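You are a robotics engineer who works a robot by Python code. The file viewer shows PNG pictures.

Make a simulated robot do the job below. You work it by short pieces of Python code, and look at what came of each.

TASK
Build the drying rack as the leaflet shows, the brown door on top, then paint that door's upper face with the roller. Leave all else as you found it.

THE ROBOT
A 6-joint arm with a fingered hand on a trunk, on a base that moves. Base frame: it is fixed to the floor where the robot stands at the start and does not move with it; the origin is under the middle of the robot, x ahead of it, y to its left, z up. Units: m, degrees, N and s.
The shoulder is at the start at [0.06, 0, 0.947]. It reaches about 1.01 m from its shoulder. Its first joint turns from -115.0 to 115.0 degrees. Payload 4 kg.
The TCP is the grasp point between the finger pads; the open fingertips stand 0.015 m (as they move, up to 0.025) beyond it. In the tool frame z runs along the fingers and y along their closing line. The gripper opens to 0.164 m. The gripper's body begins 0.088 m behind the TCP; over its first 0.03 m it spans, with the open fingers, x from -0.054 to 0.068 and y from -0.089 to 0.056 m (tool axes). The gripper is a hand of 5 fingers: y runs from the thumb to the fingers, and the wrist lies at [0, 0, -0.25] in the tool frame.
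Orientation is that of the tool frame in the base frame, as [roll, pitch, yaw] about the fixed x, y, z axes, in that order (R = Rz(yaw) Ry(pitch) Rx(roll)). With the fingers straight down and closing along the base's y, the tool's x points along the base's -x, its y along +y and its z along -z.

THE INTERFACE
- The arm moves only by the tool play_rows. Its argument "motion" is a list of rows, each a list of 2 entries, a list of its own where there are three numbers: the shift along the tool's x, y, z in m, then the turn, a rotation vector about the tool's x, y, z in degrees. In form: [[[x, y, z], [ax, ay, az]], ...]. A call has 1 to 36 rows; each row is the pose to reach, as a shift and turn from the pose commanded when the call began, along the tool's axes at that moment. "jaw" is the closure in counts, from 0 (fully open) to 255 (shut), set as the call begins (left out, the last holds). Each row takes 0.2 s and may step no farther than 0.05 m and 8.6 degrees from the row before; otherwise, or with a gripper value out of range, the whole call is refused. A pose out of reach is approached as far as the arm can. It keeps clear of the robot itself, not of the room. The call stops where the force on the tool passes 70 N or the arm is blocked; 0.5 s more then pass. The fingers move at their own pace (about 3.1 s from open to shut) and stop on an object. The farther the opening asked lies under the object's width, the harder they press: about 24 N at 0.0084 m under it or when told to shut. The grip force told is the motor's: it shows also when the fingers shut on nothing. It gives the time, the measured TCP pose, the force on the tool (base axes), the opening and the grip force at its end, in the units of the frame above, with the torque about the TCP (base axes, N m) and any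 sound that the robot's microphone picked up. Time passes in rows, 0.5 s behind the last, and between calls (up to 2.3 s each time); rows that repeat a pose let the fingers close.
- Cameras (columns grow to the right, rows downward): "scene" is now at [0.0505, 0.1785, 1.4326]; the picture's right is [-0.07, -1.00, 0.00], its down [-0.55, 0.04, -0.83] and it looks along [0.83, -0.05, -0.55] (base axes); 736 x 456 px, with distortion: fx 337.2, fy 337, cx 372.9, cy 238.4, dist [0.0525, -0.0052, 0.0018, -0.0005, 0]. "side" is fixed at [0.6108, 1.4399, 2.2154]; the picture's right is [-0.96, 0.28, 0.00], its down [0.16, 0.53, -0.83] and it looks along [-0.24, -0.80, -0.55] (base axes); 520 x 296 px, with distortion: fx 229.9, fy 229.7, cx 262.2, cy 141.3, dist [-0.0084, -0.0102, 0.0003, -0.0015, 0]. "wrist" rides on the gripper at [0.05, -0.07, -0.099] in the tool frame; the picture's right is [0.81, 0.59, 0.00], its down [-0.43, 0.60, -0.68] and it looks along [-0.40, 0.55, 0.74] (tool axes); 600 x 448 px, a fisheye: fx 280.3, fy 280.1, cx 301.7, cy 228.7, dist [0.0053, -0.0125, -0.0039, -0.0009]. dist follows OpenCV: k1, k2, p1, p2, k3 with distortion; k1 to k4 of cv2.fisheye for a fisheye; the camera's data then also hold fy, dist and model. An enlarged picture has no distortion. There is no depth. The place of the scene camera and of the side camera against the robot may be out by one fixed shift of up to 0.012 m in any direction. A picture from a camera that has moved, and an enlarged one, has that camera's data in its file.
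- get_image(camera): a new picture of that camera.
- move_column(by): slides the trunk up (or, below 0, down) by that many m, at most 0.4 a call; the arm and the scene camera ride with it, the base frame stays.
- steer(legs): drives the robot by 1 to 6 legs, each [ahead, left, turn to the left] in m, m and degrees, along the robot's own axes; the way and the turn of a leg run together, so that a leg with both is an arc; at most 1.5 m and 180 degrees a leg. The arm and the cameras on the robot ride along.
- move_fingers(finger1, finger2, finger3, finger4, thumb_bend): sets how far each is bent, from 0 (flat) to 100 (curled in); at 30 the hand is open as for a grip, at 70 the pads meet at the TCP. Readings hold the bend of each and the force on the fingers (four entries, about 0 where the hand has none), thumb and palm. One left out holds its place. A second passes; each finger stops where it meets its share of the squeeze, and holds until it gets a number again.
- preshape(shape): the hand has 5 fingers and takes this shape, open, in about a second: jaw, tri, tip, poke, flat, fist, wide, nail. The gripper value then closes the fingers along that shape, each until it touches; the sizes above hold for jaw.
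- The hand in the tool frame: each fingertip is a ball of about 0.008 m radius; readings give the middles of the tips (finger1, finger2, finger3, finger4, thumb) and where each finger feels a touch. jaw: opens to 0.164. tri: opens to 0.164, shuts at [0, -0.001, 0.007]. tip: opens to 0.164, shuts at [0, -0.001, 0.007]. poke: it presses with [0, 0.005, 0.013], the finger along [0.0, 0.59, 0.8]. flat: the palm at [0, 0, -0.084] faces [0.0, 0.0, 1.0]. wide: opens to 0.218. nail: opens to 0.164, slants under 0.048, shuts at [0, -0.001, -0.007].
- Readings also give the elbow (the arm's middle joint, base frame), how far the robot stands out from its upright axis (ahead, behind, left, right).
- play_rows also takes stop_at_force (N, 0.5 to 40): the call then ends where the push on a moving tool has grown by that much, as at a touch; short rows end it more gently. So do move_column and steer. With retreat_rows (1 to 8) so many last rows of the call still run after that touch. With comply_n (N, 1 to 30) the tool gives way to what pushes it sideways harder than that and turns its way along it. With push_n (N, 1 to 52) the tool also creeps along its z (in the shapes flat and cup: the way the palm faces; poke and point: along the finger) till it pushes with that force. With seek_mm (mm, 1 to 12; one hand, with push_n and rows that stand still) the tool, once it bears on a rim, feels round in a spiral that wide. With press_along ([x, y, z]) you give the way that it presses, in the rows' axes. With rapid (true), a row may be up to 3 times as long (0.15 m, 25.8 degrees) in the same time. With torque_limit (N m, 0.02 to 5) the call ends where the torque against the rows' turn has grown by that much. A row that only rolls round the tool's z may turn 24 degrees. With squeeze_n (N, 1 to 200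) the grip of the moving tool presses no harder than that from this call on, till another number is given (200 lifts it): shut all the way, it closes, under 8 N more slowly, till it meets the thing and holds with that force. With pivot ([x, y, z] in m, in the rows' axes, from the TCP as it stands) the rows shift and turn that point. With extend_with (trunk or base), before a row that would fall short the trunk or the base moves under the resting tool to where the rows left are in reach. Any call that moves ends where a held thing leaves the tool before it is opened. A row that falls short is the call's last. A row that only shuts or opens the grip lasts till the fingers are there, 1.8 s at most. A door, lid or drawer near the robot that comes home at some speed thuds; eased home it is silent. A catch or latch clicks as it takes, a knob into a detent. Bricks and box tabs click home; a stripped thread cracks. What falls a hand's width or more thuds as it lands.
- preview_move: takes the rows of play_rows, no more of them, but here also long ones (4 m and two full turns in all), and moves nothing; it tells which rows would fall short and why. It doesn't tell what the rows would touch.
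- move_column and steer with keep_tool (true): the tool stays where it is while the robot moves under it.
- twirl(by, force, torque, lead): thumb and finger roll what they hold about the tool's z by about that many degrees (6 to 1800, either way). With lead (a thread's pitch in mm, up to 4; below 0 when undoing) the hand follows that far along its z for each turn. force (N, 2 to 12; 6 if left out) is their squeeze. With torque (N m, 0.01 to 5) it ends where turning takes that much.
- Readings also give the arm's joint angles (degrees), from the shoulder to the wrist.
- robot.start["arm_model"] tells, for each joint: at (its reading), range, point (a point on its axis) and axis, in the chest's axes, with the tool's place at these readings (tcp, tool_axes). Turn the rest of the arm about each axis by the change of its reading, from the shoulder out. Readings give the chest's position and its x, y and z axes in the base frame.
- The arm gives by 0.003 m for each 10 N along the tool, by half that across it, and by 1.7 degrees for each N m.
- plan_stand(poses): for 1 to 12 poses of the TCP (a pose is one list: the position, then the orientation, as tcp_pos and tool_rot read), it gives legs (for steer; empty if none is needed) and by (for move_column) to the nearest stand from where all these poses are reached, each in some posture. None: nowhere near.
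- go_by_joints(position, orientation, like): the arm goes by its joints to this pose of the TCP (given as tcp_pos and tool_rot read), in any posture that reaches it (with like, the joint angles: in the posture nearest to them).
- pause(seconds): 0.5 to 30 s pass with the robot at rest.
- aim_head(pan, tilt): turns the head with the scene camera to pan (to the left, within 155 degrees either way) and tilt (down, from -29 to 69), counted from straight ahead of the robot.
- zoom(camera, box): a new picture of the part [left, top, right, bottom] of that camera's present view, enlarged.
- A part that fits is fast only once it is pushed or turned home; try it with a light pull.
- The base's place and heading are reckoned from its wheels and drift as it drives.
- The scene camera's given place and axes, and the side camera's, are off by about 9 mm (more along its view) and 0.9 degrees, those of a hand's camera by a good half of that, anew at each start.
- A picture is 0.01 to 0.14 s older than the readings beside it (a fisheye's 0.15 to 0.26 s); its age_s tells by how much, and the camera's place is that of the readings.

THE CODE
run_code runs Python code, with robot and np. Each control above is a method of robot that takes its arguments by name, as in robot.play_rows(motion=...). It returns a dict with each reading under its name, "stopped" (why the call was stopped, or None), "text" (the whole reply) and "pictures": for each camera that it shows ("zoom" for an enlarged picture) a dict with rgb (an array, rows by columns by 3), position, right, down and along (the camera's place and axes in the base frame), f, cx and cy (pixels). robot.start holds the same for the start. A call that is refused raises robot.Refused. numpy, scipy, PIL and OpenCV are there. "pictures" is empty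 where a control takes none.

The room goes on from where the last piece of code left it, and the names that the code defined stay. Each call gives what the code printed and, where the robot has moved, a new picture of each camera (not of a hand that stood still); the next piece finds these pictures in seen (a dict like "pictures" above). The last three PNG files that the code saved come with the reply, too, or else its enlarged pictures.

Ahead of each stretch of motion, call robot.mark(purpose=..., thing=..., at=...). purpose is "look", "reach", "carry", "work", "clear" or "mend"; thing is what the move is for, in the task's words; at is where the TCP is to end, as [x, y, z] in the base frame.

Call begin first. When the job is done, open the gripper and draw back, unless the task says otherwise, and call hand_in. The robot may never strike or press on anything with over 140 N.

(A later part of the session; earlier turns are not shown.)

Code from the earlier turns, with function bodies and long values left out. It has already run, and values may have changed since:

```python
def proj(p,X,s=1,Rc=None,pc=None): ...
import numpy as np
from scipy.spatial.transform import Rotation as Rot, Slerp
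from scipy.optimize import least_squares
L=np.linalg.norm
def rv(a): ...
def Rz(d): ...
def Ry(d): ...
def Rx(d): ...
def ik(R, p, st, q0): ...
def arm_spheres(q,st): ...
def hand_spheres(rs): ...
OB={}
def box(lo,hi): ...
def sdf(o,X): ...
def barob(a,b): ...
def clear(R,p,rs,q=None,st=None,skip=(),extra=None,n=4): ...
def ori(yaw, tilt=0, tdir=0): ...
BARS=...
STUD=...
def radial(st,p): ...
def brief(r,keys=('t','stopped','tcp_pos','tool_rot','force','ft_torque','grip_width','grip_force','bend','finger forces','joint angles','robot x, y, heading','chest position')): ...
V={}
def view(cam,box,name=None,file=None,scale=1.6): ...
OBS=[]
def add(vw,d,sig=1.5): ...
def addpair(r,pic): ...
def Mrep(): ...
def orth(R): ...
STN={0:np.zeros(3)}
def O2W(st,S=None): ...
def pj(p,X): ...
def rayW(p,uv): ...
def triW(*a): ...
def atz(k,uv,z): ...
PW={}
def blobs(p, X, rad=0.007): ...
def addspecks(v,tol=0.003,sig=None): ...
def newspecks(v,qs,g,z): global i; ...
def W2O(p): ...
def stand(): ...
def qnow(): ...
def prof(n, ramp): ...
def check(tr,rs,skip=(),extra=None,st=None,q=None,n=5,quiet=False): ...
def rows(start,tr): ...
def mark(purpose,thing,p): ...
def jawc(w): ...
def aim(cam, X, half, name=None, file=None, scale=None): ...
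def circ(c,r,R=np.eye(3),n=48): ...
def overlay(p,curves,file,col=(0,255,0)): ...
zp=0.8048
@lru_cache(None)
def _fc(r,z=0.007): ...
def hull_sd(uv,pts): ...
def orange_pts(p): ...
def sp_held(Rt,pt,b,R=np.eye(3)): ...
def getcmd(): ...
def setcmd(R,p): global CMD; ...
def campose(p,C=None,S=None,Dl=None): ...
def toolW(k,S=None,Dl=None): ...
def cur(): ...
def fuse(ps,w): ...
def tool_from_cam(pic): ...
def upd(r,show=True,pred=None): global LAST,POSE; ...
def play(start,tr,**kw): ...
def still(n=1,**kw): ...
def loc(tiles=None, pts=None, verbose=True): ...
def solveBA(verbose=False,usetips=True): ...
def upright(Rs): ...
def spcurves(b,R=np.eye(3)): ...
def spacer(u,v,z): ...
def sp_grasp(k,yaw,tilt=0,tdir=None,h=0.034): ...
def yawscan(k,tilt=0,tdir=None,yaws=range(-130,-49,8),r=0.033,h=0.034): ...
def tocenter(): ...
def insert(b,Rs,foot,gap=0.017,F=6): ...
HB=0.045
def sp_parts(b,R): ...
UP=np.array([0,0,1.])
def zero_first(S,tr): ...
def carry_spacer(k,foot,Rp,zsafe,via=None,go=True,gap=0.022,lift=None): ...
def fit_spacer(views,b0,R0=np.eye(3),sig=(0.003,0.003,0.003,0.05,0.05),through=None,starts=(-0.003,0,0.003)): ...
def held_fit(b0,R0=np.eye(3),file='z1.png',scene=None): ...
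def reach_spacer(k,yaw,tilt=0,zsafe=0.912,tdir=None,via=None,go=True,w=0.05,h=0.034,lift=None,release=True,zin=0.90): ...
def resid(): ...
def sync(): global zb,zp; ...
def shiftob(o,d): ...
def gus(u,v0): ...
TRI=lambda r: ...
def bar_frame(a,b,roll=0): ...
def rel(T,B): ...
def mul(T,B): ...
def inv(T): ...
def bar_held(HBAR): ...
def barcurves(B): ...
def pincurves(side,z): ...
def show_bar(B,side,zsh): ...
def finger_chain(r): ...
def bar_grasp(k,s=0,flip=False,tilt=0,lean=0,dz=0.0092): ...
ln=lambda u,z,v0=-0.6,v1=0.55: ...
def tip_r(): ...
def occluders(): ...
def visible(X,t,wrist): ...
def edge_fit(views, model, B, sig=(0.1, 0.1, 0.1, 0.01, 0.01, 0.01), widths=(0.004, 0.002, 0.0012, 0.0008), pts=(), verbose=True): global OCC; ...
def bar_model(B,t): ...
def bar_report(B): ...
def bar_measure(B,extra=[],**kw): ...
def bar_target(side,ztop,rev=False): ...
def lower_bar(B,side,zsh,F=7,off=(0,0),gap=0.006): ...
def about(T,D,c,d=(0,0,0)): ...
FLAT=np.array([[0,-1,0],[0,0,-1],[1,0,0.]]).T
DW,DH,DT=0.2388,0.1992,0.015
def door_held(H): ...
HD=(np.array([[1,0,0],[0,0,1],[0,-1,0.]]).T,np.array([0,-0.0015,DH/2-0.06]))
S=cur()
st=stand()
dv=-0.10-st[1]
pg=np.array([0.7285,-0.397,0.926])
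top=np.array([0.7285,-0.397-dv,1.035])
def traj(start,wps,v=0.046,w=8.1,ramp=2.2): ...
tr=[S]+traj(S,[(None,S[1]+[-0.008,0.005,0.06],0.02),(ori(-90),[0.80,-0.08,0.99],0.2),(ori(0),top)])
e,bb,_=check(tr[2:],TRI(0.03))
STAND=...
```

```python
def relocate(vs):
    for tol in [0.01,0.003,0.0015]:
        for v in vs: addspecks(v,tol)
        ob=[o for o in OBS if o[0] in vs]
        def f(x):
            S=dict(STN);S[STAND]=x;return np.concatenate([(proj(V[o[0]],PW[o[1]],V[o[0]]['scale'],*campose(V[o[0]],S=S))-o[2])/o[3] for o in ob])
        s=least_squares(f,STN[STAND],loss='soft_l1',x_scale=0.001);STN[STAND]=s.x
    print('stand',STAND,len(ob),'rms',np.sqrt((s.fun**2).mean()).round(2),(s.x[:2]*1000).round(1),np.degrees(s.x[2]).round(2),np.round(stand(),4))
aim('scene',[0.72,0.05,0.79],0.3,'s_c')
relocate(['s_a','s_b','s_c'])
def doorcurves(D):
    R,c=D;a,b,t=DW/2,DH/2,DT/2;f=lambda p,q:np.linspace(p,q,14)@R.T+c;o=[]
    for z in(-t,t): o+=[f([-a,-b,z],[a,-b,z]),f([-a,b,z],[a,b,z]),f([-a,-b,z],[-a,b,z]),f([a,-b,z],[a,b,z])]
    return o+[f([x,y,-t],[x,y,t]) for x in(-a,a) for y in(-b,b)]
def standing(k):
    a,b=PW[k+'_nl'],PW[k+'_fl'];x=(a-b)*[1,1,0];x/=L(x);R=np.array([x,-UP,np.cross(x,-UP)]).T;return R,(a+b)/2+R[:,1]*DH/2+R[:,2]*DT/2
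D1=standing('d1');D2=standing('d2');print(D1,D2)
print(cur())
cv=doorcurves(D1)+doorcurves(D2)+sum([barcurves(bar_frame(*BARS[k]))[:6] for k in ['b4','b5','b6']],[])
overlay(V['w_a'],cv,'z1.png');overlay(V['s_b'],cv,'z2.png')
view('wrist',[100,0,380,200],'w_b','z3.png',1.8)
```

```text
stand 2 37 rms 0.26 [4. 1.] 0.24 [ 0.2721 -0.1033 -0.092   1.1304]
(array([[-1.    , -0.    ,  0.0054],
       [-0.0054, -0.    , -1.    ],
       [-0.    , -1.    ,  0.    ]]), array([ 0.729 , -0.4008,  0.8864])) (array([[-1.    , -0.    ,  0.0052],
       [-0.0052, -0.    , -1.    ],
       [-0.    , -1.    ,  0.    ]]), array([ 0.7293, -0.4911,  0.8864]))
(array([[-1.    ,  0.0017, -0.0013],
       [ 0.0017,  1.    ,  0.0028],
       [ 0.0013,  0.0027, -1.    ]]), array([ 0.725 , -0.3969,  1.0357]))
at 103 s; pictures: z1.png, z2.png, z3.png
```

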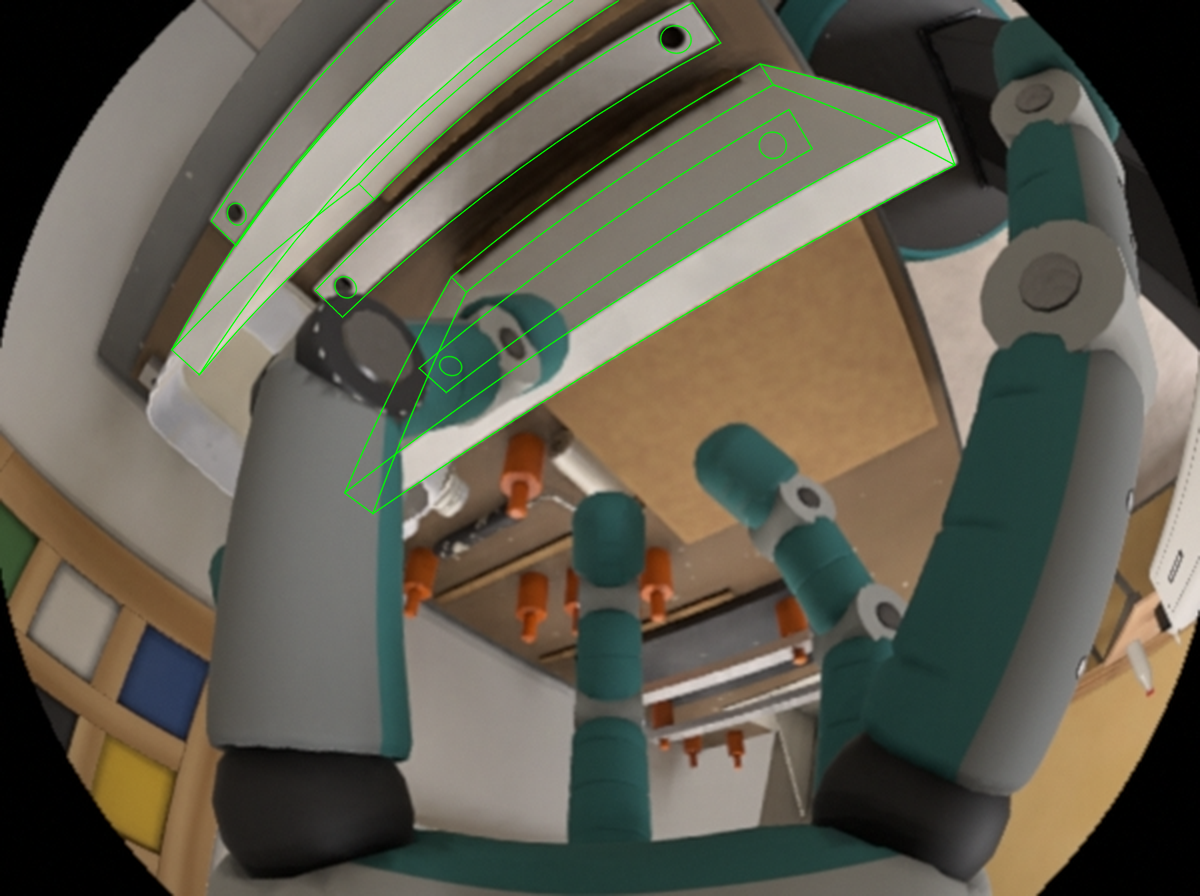

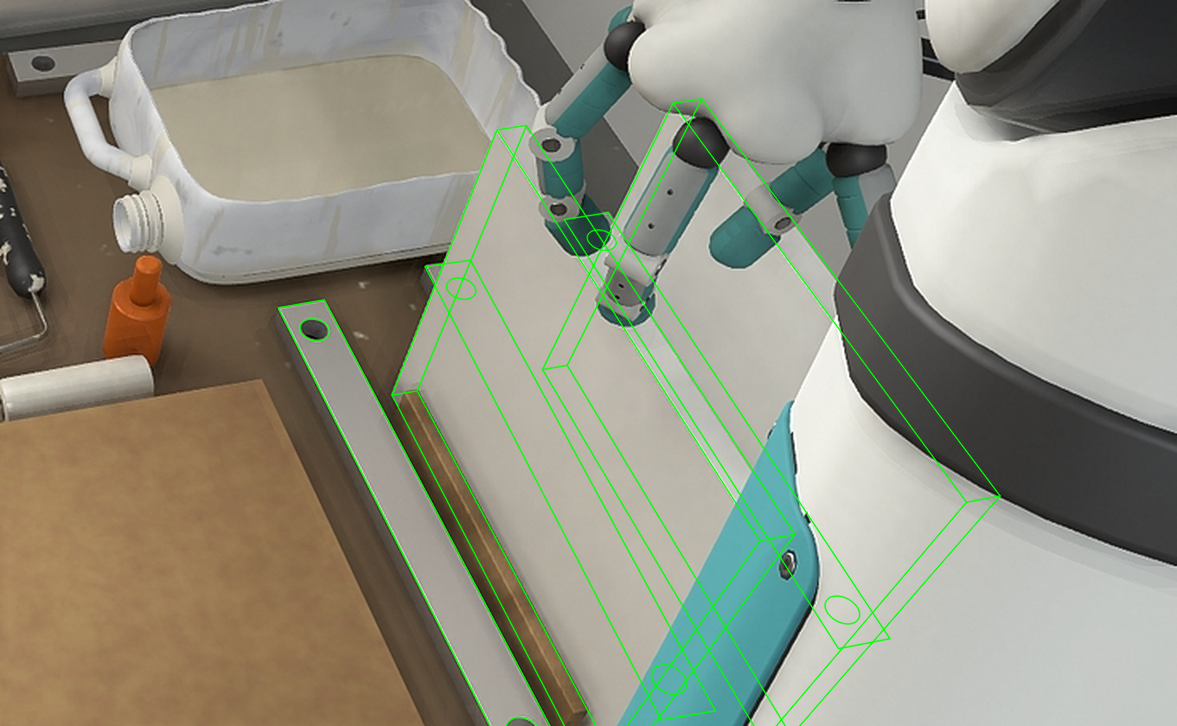

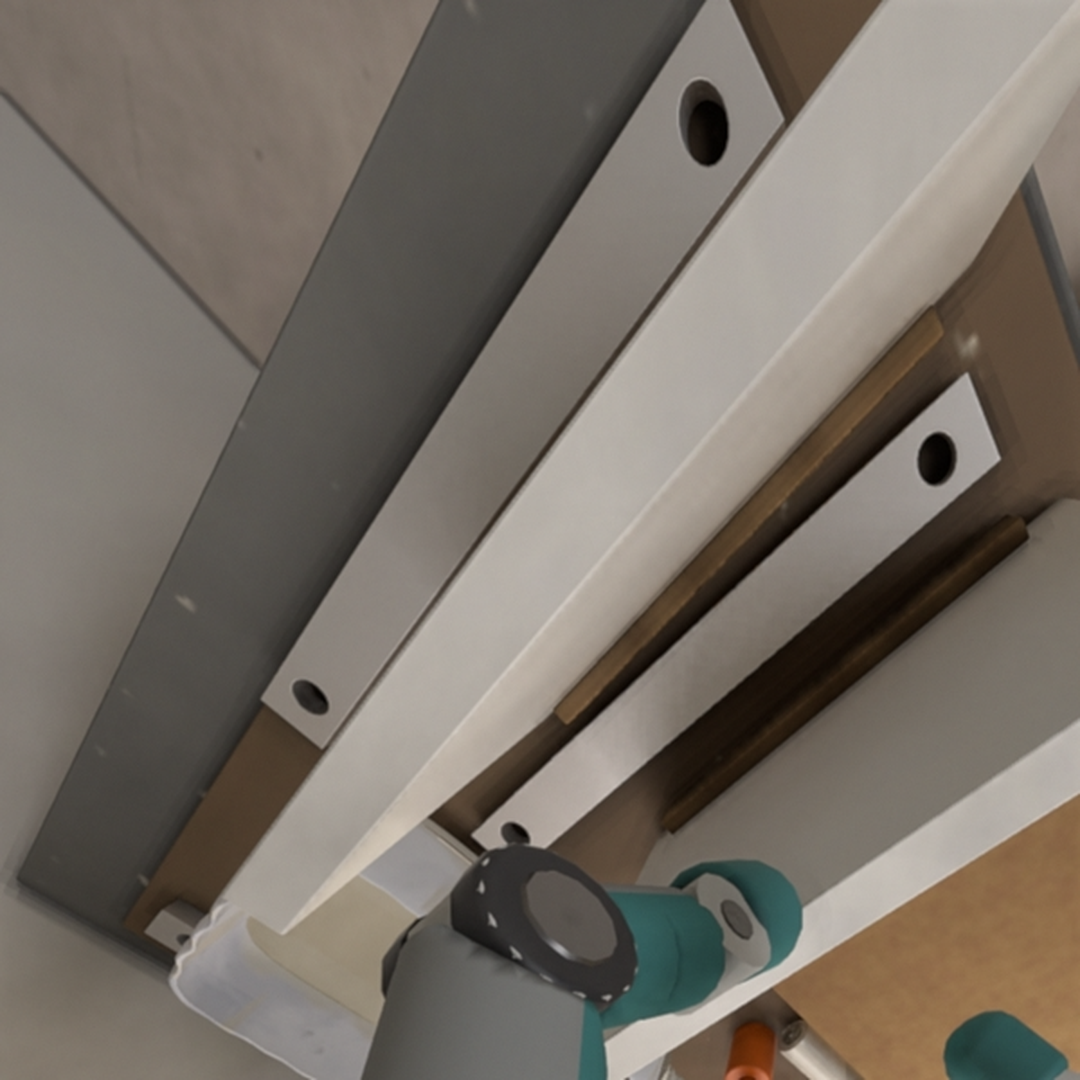

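```python
HD=(HD[0],np.array([0,-0.0015,DH/2-0.062]))
def doorob(D): return ('b',D[1],D[0],np.array([DW/2,DH/2,DT/2]))
OB['d1']=doorob(D1);OB['d2']=doorob(D2)
Tg=mul(D1,inv(HD));print(Tg)
S=cur();tr=traj(S,[(Tg[0],np.r_[Tg[1][:2],1.0],0.015,0.025),(Tg[0],Tg[1],0,0.025)])
e,bb,_=check(tr,TRI(0.03))
if e<0.5 and bb[0][0]>0.001:
    r=play(S,tr);S=cur();r=play(S,[S],jaw=255);print(np.array(r['fingertips']))
    overlay(view('wrist',None,None,None,2),doorcurves(D1),'z1.png');aim('side',Tg[1]+[0,0,0.03],0.25,None,'z2.png')
```

```text
(array([[-1.    , -0.0054,  0.    ],
       [-0.0054,  1.    ,  0.    ],
       [ 0.    ,  0.    , -1.    ]]), array([ 0.729 , -0.3993,  0.924 ]))
8 rows; ik err 0.0 qmin [  37.   15.  107.   -0.   45. -127.] qmax [  37.   25.  110.    0.   58. -127.] dq 3.0 
   [(0.0013, 'd1', 'f1', 7), (0.0158, 'd2', 'f5', 5), (0.0866, 'hold1', 't2', 7), (0.0945, 'hold2', 't5', 7), (0.1065, 'brown', 't3', 7)]
t 104.4 stop None p [ 0.7295 -0.3999  0.9236] F [-0.8 -0.4  0.7] M [-0.    0.02 -0.01] w 0.043 gf 0.1 bend [0.0, 59.0, 59.0, 0.0, 60.0] ff [0.0, 0.1, 0.1, 0.0, 0.0, 0.0] q [  36.7   25.2  109.9    0.1   45.1 -127.3] chest z 1.1304
   read-pred [ 1.6 -1.5 -1.1] [0.2  0.2  0.08]
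   off target [ 0.5 -0.6 -0.4]
t 106.9 stop None p [ 0.7297 -0.4001  0.9232] F [0.6 0.9 1.1] M [-0.01  0.    0.  ] w 0.0132 gf 24.1 bend [22.0, 68.0, 68.0, 21.0, 67.0] ff [0.0, 13.5, 12.3, 0.3, 22.1, 0.0] q [  36.7   25.1  110.     0.    45.1 -127.3] chest z 1.1304
   read-pred [ 0.9 -0.7 -1. ] [0.11 0.22 0.14]
   >> ['mean force: [-0.08, 0.36, 0.07]', 'touch: [-, [0.0069, 0.0072, 0.0063], [-0.0058, 0.0077, 0.0061], [-0.0576, -0.0091, -0.0658], [0.0002, -0.0088, 0.0048]]']
   off target [ 0.2 -0.3 -0.3]
[[ 0.0948 -0.0298  0.0028]
 [ 0.0066  0.0125  0.0067]
 [-0.007   0.0116  0.0071]
 [-0.0953 -0.0316  0.002 ]
 [ 0.0003 -0.0131  0.0056]]
at 107 s; pictures: scene, wrist, side, z1.png, z2.png
```

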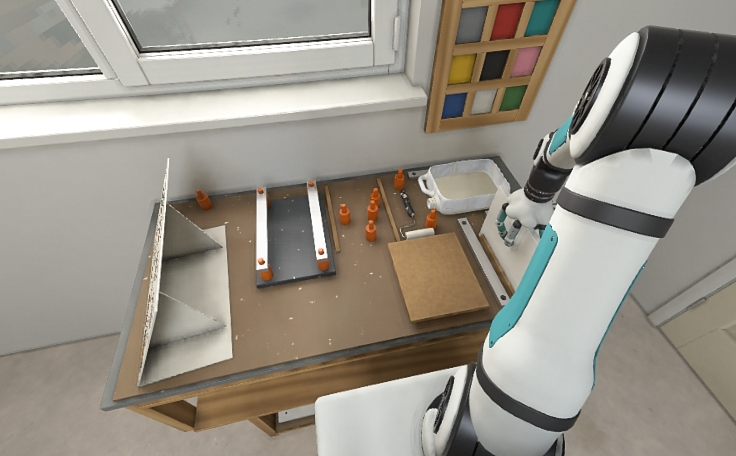

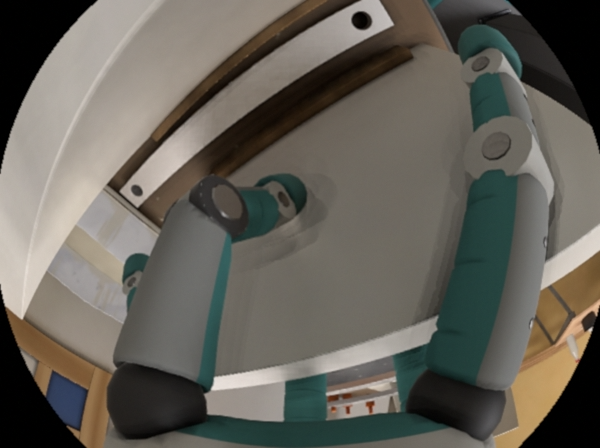

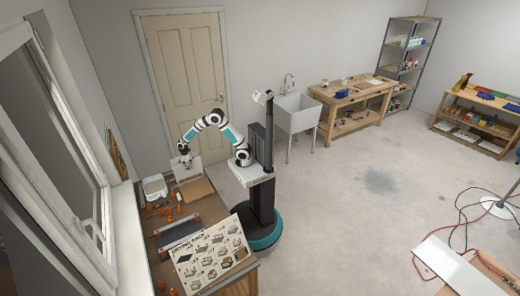

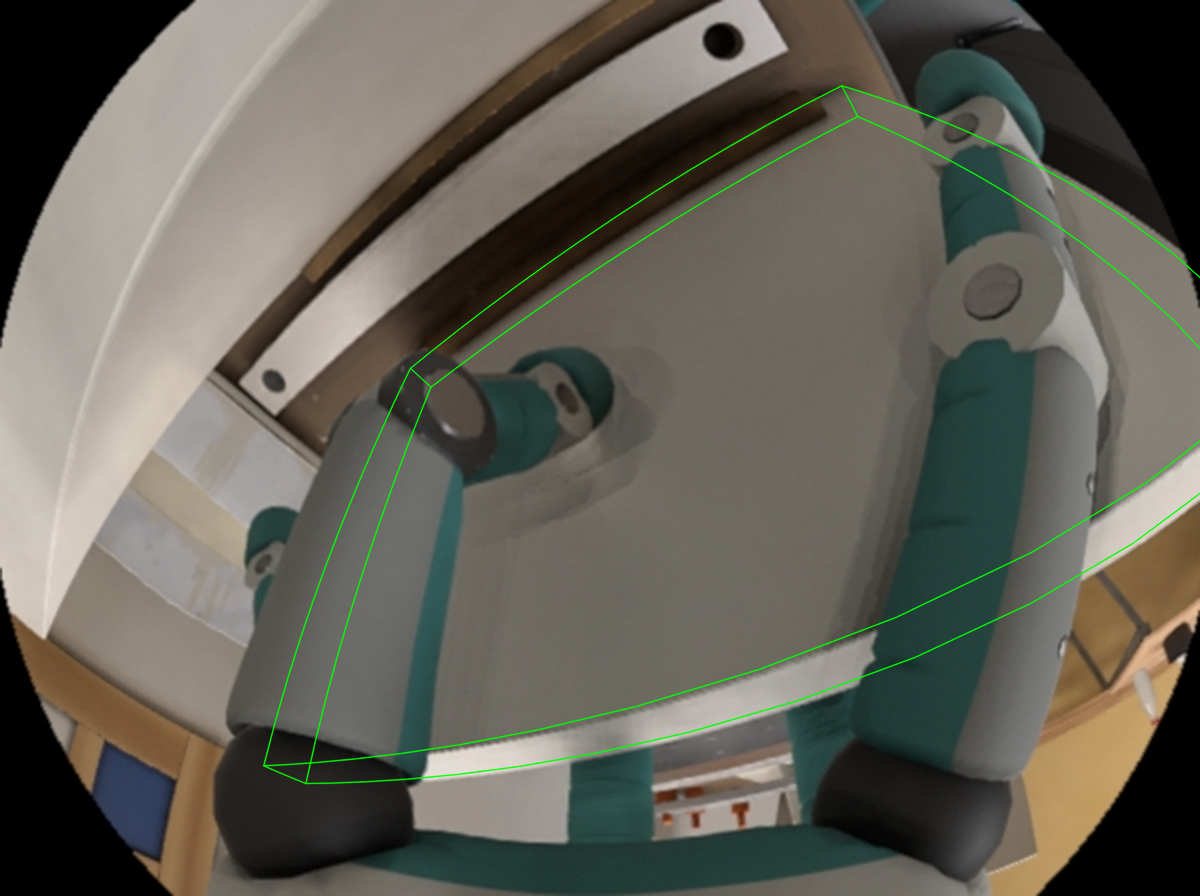

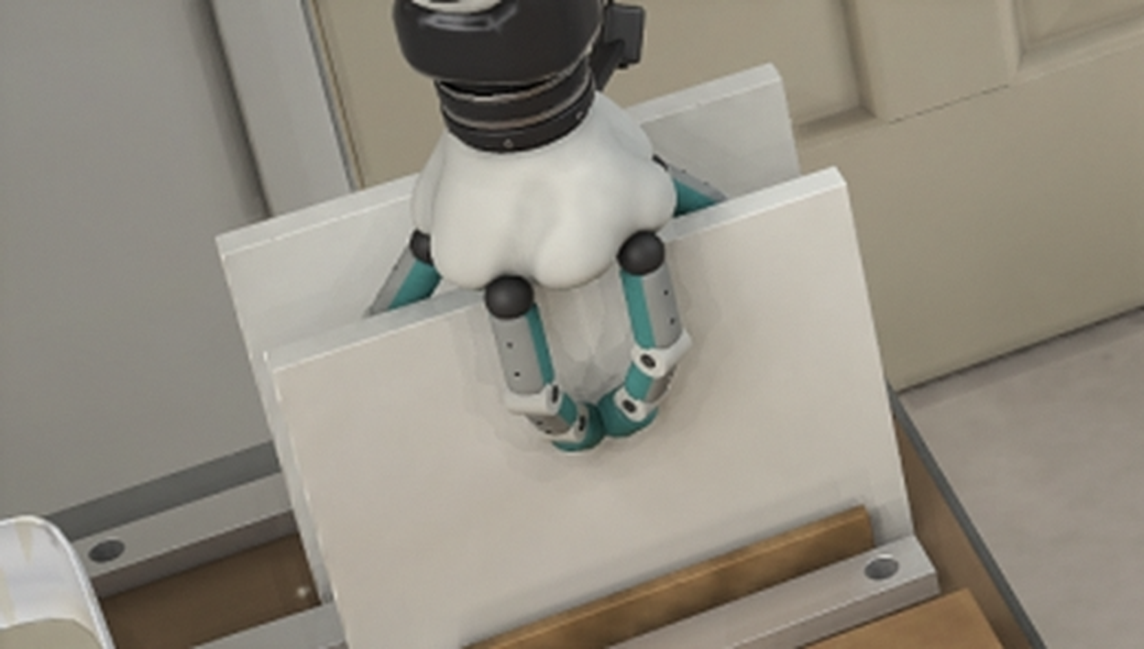

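```python
S=cur();HD1=rel(S,(D1[0],D1[1]+UP*0.002));OB.pop('d1')
tr=traj(S,[(None,S[1]+UP*0.045,0.015,0.015),(None,S[1]+[0,0.008,0.085],0,0.03)])
mark('carry','white door',[0.912,0.152,0.87])
r=play(S,tr)
def door_model(B,t):
    tl=(t-B[1])@B[0];h=np.array([DW,DH,DT])/2;vis=lambda ax,s:s*tl[ax]>h[ax]+0.06*L(tl);o=[]
    for ax in range(3):
        a,b=[i for i in range(3) if i!=ax]
        for sa in(-1,1):
            for sb in(-1,1):
                if vis(a,sa) or vis(b,sb):
                    p=np.zeros(3);p[a]=sa*h[a];p[b]=sb*h[b];q=p.copy();p[ax]=-h[ax];q[ax]=h[ax];o.append(np.linspace(p,q,4 if ax==2 else 26))
    return o
def door_measure(D,extra=[],**kw):
    vs=[view('wrist',None,'wb',None,2),aim('side',D[1],0.27,'db'),aim('scene',D[1],0.27,'sb')]
    D=edge_fit(vs,door_model,D,**kw);print('  door',D[1],'x',D[0][:,0],'normal',D[0][:,2],'in hand',(rel(cur(),D)[1]*1000).round(1),np.degrees(Rot.from_matrix(rel(cur(),D)[0]@HD[0].T).as_rotvec()).round(1))
    for p,f in zip(vs,['z1.png','z2.png','z3.png']): overlay(p,[c@D[0].T+D[1] for c in door_model(D,campose(p)[1])]+extra,f)
    return D
D=door_measure(mul(cur(),HD1))
```

```text
t 109.5 stop None p [ 0.7294 -0.3912  1.0082] F [ 0.2 -0.6 -5.5] M [0.02 0.   0.  ] w 0.0129 gf 24.6 bend [27.0, 68.0, 68.0, 27.0, 67.0] ff [0.0, 14.1, 12.8, 0.4, 25.1, 0.1] q [  35.9   16.3  108.5    0.1   55.4 -126.4] chest z 1.1304
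   read-pred [-0.3  2.6 -0. ] [ 0.06  0.04 -0.02]
   >> ['touch: [-, [0.0059, 0.0059, 0.0064], [-0.0073, 0.0065, 0.0063], [-0.0566, -0.0106, -0.067], [0.0005, -0.0084, 0.0056]]']
   off target [-0.2  0.9 -0.1]
  edges [46, 126, 46] med 0.37 moved [0.9 1.5 0.2] [-0.18 -0.18  0.94]
  door [ 0.7279 -0.392   0.9719] x [-0.9998 -0.0084 -0.0161] normal [ 0.0084 -1.     -0.0032] in hand [ 1.5 -0.9 36.3] [-0.  -1.1 -0.1]
at 110 s; pictures: scene, wrist, side, z1.png, z2.png, z3.png
```

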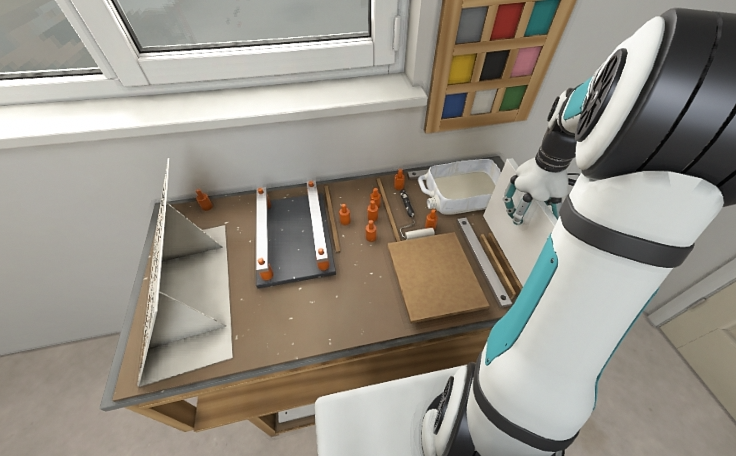

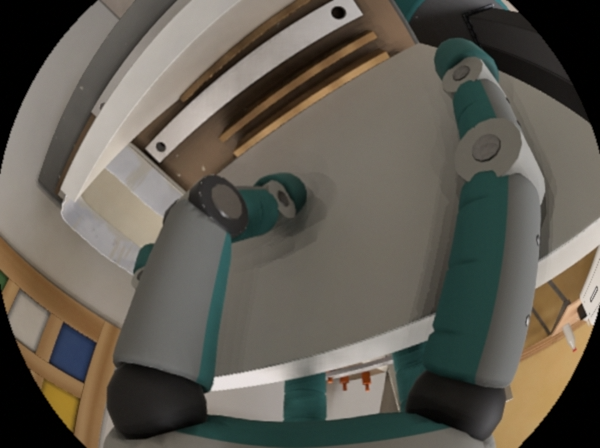

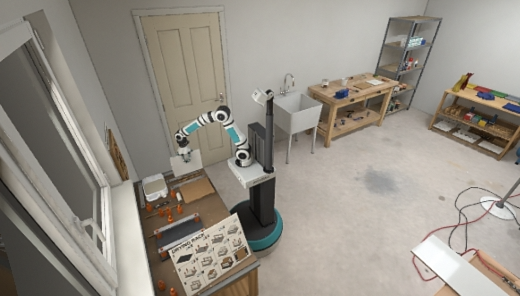

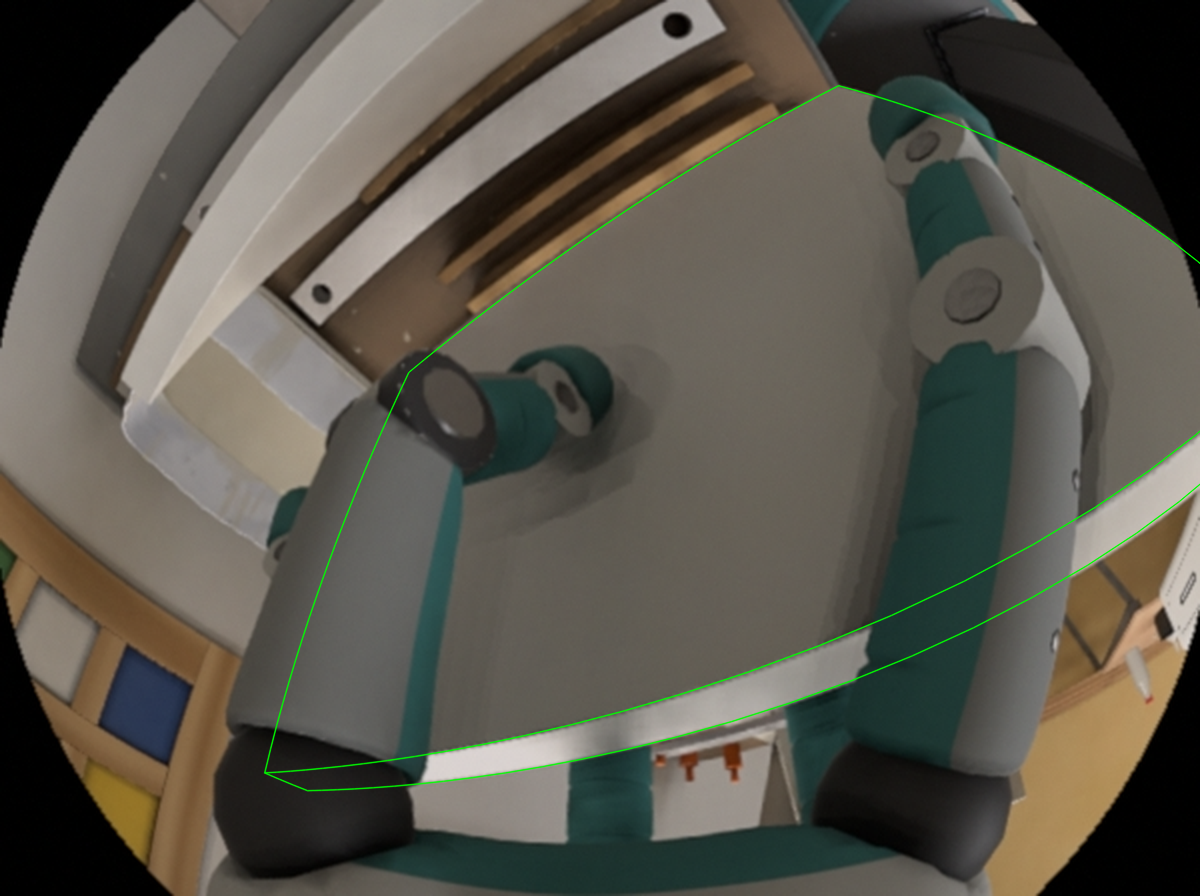

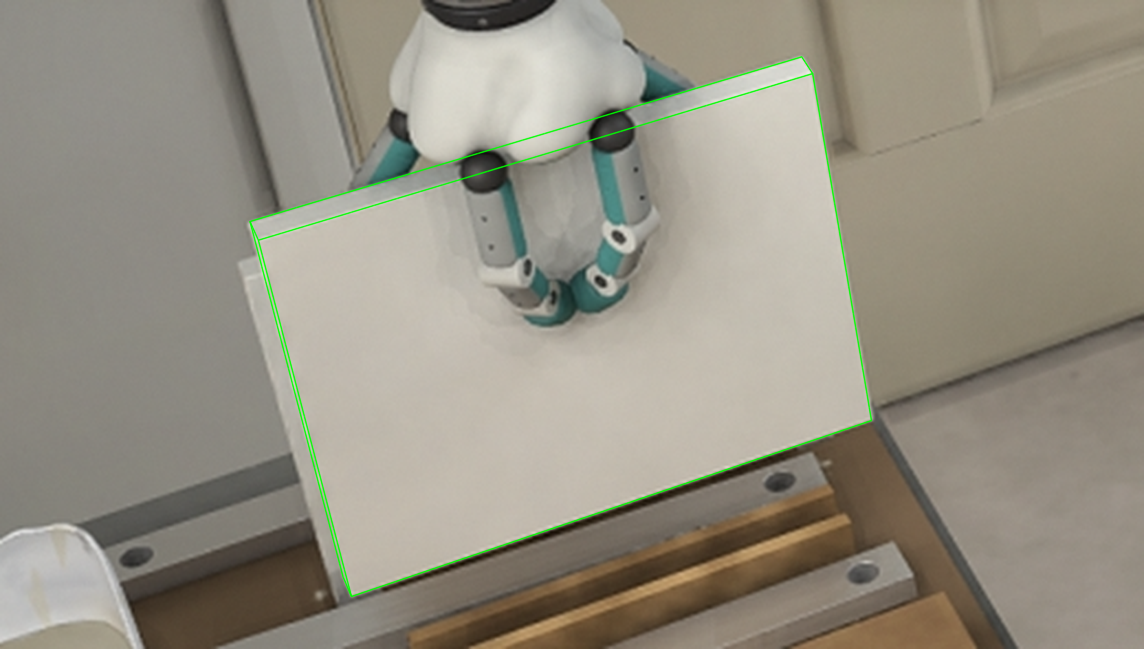

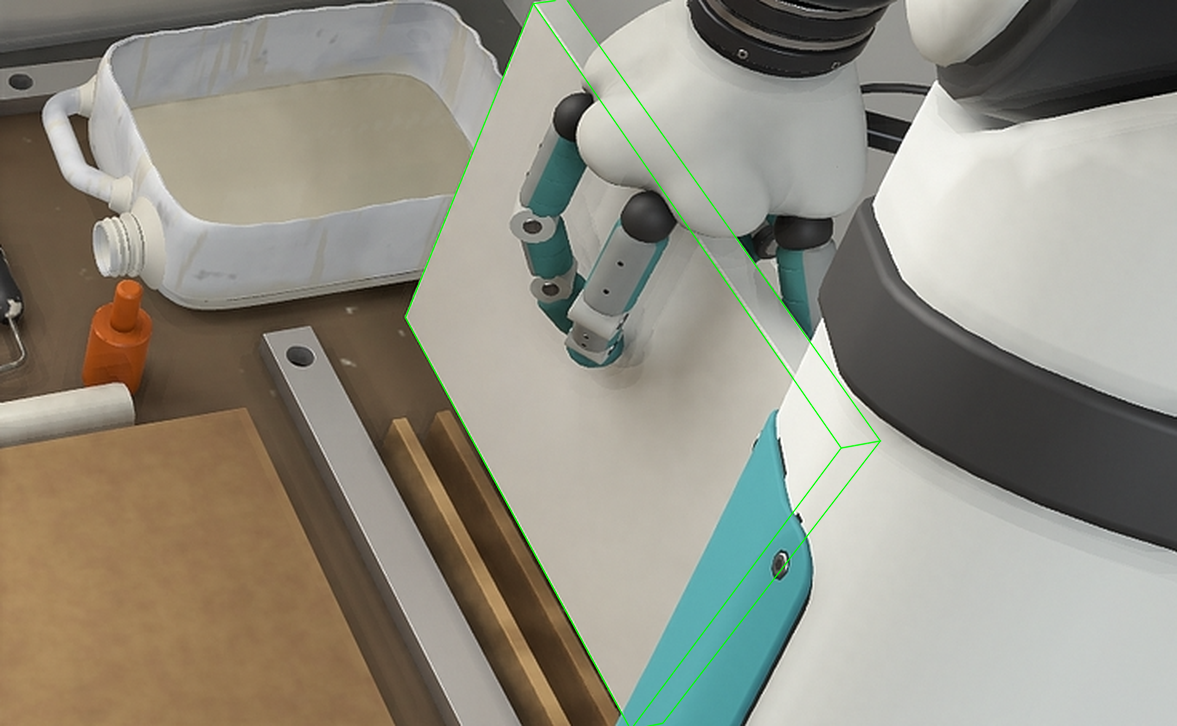

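```python
def resample(fn,v=0.044,w=7.5,ramp=2.5,n=400):
    ps=[fn(s) for s in np.linspace(0,1,n)]
    c=np.r_[0,np.cumsum([max(L(b[1]-a[1])/v,np.degrees(Rot.from_matrix(b[0]@a[0].T).magnitude())/w) for a,b in zip(ps,ps[1:])])]
    t,s=prof(c[-1],ramp);N=int(np.ceil(t[-1]))
    return [fn(float(np.interp(np.interp(tt,t,s)*c[-1],c,np.linspace(0,1,n)))) for tt in np.linspace(0,t[-1],N+1)[1:]]
def ss(s,a,b): x=np.clip((s-a)/(b-a),0,1);return x*x*(3-2*x)
def bez(P,s):
    P=[np.array(p,float) for p in P]
    while len(P)>1: P=[a+(b-a)*s for a,b in zip(P,P[1:])]
    return P[0]
RC=np.mean(list(STUD.values()),axis=0);RYAW=np.degrees(np.arctan2(*(STUD['fr']+STUD['fl']-STUD['nr']-STUD['nl'])[::-1]));print(RC,RYAW)
def door_target(zbar):
    R=Rz(RYAW)@FLAT@HD[0];return R,np.r_[RC,zbar+DT/2]
def door_carry(S,H,zbar,hover=0.035,pitch=8,P1=(0,0.15,0.06)):
    Dt=door_target(zbar);fe=Dt[1]+Dt[0]@[0,DH/2,-DT/2]
    Dh=about(Dt,Ry(pitch),fe,UP*hover);Th=mul(Dh,inv(H))
    E=Th[0]@(Rz(90)@Rx(pitch-90)@S[0]).T;e=Rot.from_matrix(E).as_rotvec()
    P=[S[1],S[1]+P1,Th[1]+[-0.07,-0.10,0.11],Th[1]+[0,0,0.07],Th[1]]
    return resample(lambda s:(rv(e*ss(s,0,0.85))@Rz(90*ss(s,0.12,0.88))@Rx((pitch-90)*ss(s,0.02,0.72))@S[0],bez(P,s)),w=6.5,v=0.04)
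S=cur();HD1=rel(S,D);ZB1=zp+HB+0.014
tr=door_carry(S,HD1,ZB1)
e,bb,_=check(tr,[0.093,0.014,0.014,0.093,0.014],extra=door_held(HD1))
print(robot.preview_move(motion=rows(S,tr))['text'])
```

```text
[0.9494 0.1523] 0.20910959381659436
26 rows; ik err 0.0 qmin [ -40.    5.  109. -139.   53. -126.] qmax [ 35.  48. 127.  -0.  71. -10.] dq 10.0 
   [(0.0319, 'bl1', 'f3', 25), (0.0327, 'nl1', 'body', 25), (0.0343, 'fr1', 'held', 25), (0.0344, 'fl1', 'held', 25), (0.0356, 'br1', 'held', 25)]
every row is in reach
fingertips at the last pose, as now bent (base frame): [[0.874, 0.293, 0.953], [0.85, 0.371, 0.913], [0.847, 0.386, 0.913], [0.832, 0.466, 0.952], [0.852, 0.379, 0.938]]
at 110 s; pictures: scene, wrist, side
```

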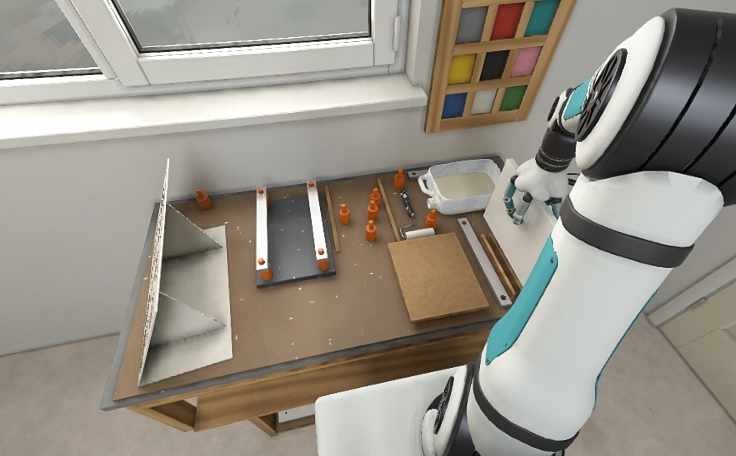

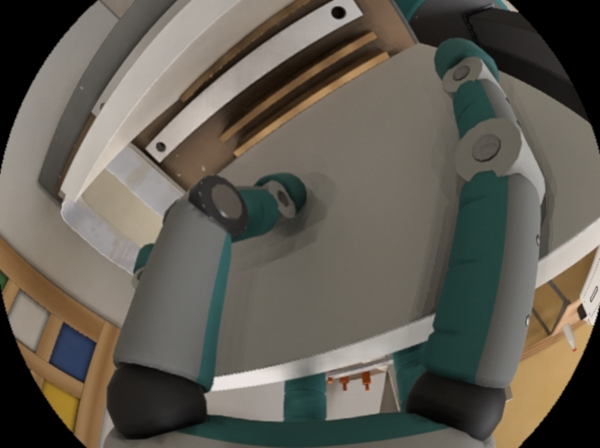

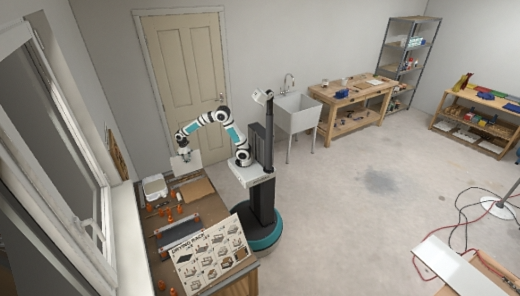

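```python
r=play(S,tr);loc();print(np.array(r['fingertips']))
D=door_measure(mul(cur(),HD1))
```

```text
t 115.9 stop None p [0.9157 0.1529 0.9245] F [-0.3  0.4 -3.8] M [ 0.02  0.2  -0.02] w 0.0128 gf 23.8 bend [27.0, 68.0, 67.0, 27.0, 67.0] ff [0.9, 16.8, 13.8, 1.0, 23.6, 0.1] q [ -37.5   46.9  118.7 -139.4   71.    -9.7] chest z 1.1294
   read-pred [ 0.8 -2.7  0.5] [-0.37 -0.06 -0.02]
   >> ['touch: [[0.0637, -0.0123, -0.0581], [0.0068, 0.0058, 0.0061], [-0.0089, 0.0067, 0.0063], [-0.0621, -0.012, -0.0588], [0.0, -0.009, 0.0055]]']
   off target [ 0.4 -1.4  0.1]
   loc: too few specks
[[ 0.089  -0.0283  0.0054]
 [ 0.0068  0.0106  0.0057]
 [-0.0091  0.0119  0.0064]
 [-0.0895 -0.029   0.0049]
 [-0.0004 -0.0144  0.0057]]
  edges [30, 78] med 0.38 moved [-1.4  1.5 -2.2] [-0.68 -0.51  1.03]
  door [0.9529 0.1523 0.918 ] x [ 0.0226 -0.9997  0.0086] normal [0.1506 0.0119 0.9885] in hand [ 0.1  1.3 37.7] [-0.7 -2.1 -0.6]
at 116 s; pictures: scene, wrist, side, z1.png, z2.png, z3.png
```

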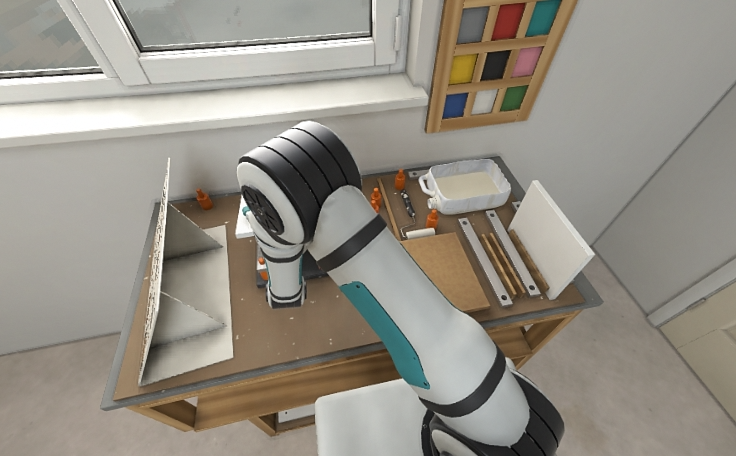

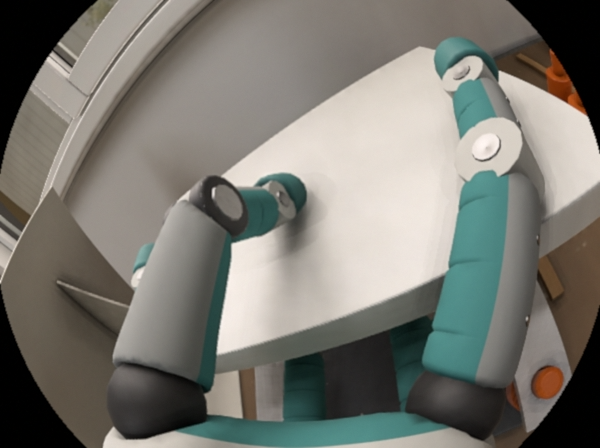

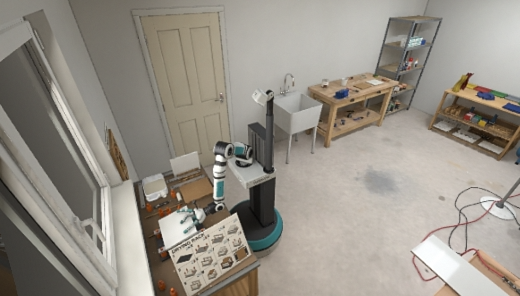

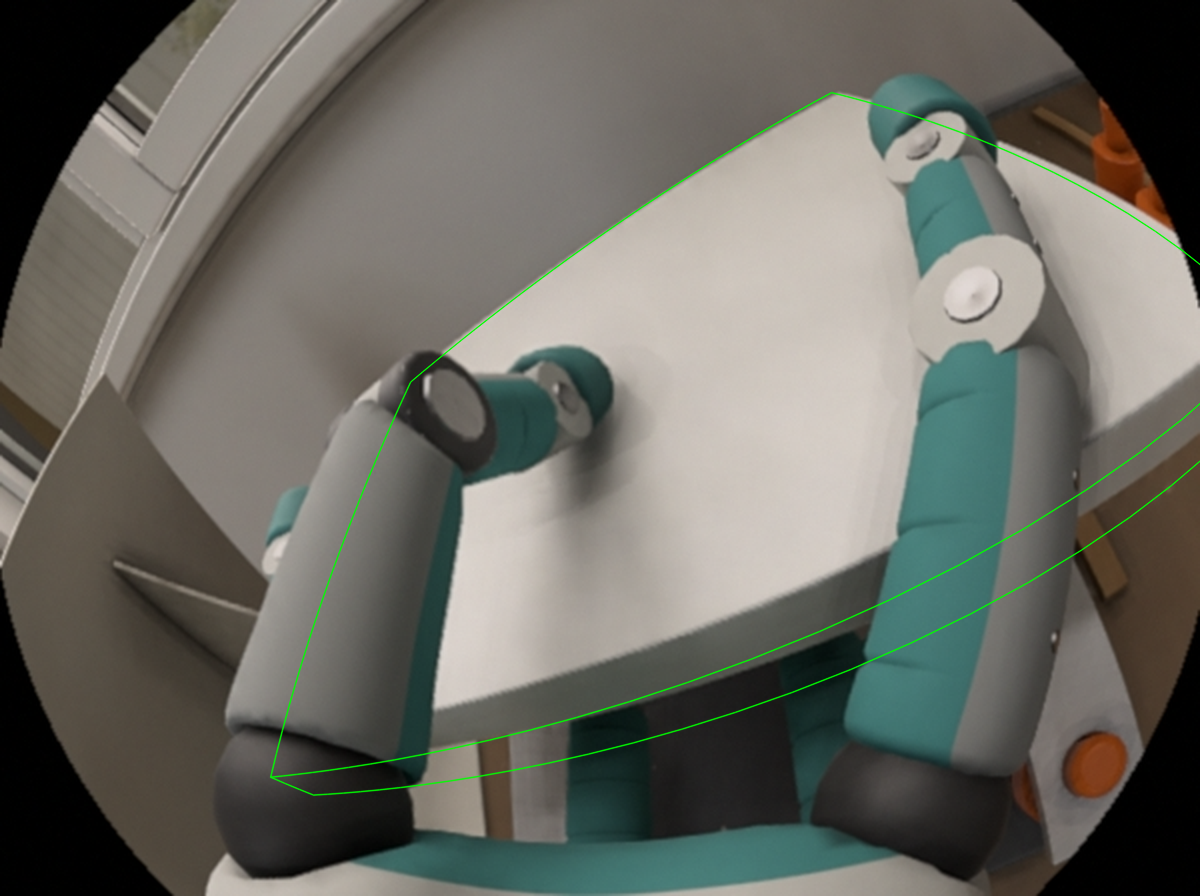

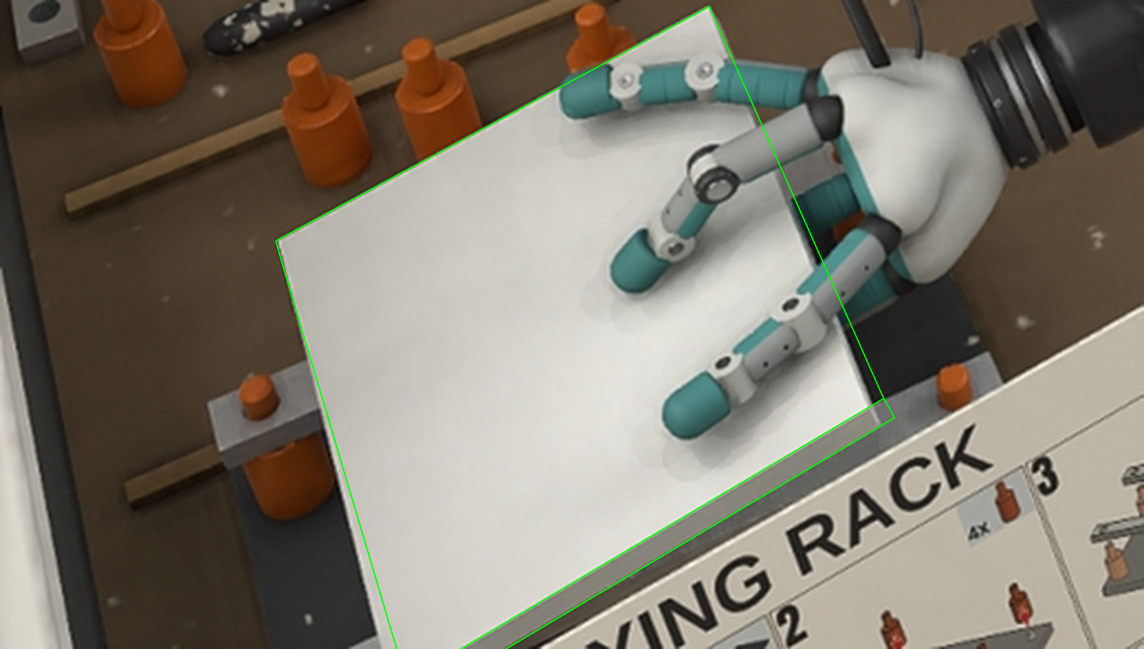

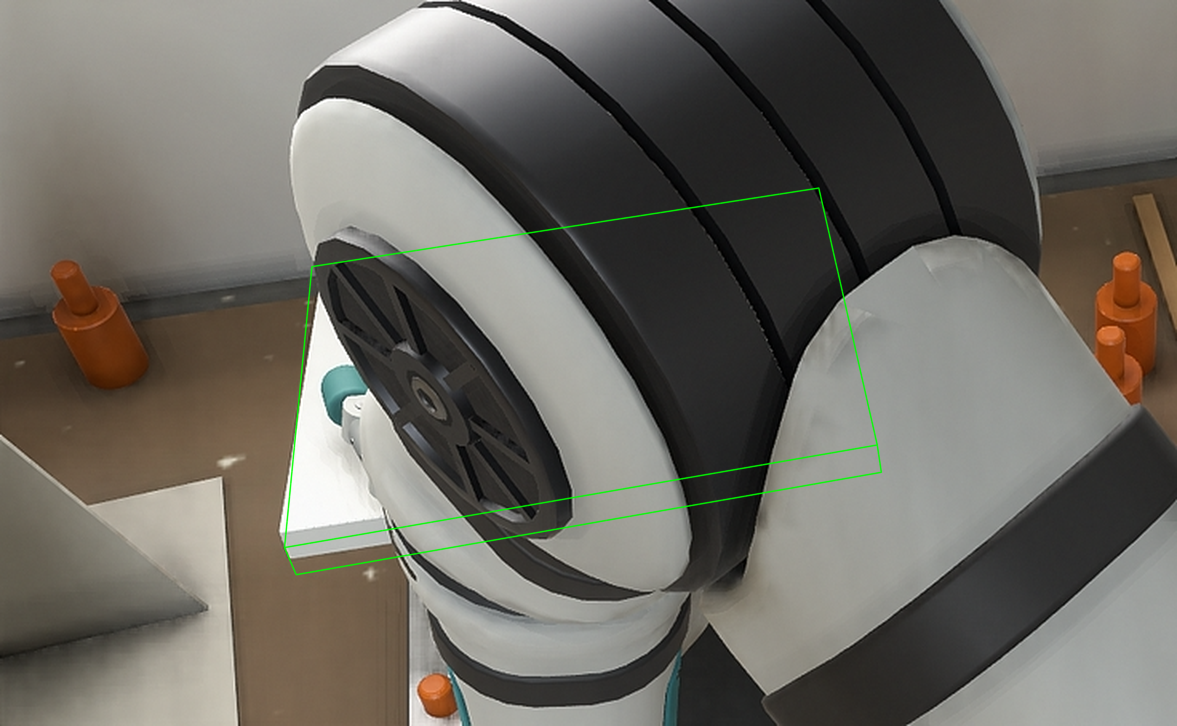

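```python
a,b_,t=DW/2,DH/2,DT/2
D=door_measure(D,pts=[(V['db'],[a,b_,t],(278,241)),(V['db'],[a,-b_,t],(709,8)),(V['db'],[-a,-b_,t],(871,401)),(V['sb'],[-a,-b_,t],(280,530)),(V['wb'],[a,b_,t],(836,93))],widths=(0.003,0.002,0.001,0.0008))
print('far edge bottom',D[1]+D[0]@[0,DH/2,-DT/2],'near edge bottom',D[1]+D[0]@[0,-DH/2,-DT/2],ZB1)
```

```text
edges [40, 111] med 0.34 moved [-2.9  2.5  3.7] [-2.41  0.07 -1.66]
  door [0.9559 0.1553 0.9212] x [-0.0061 -0.9999  0.0124] normal [0.192  0.011  0.9813] in hand [-3.  -2.3 40.2] [-3.1 -0.5 -0.6]
far edge bottom [1.0522 0.1544 0.8948] near edge bottom [0.8567 0.156  0.933 ] 0.8639483833499642
at 116 s; pictures: z1.png, z2.png, z3.png
```

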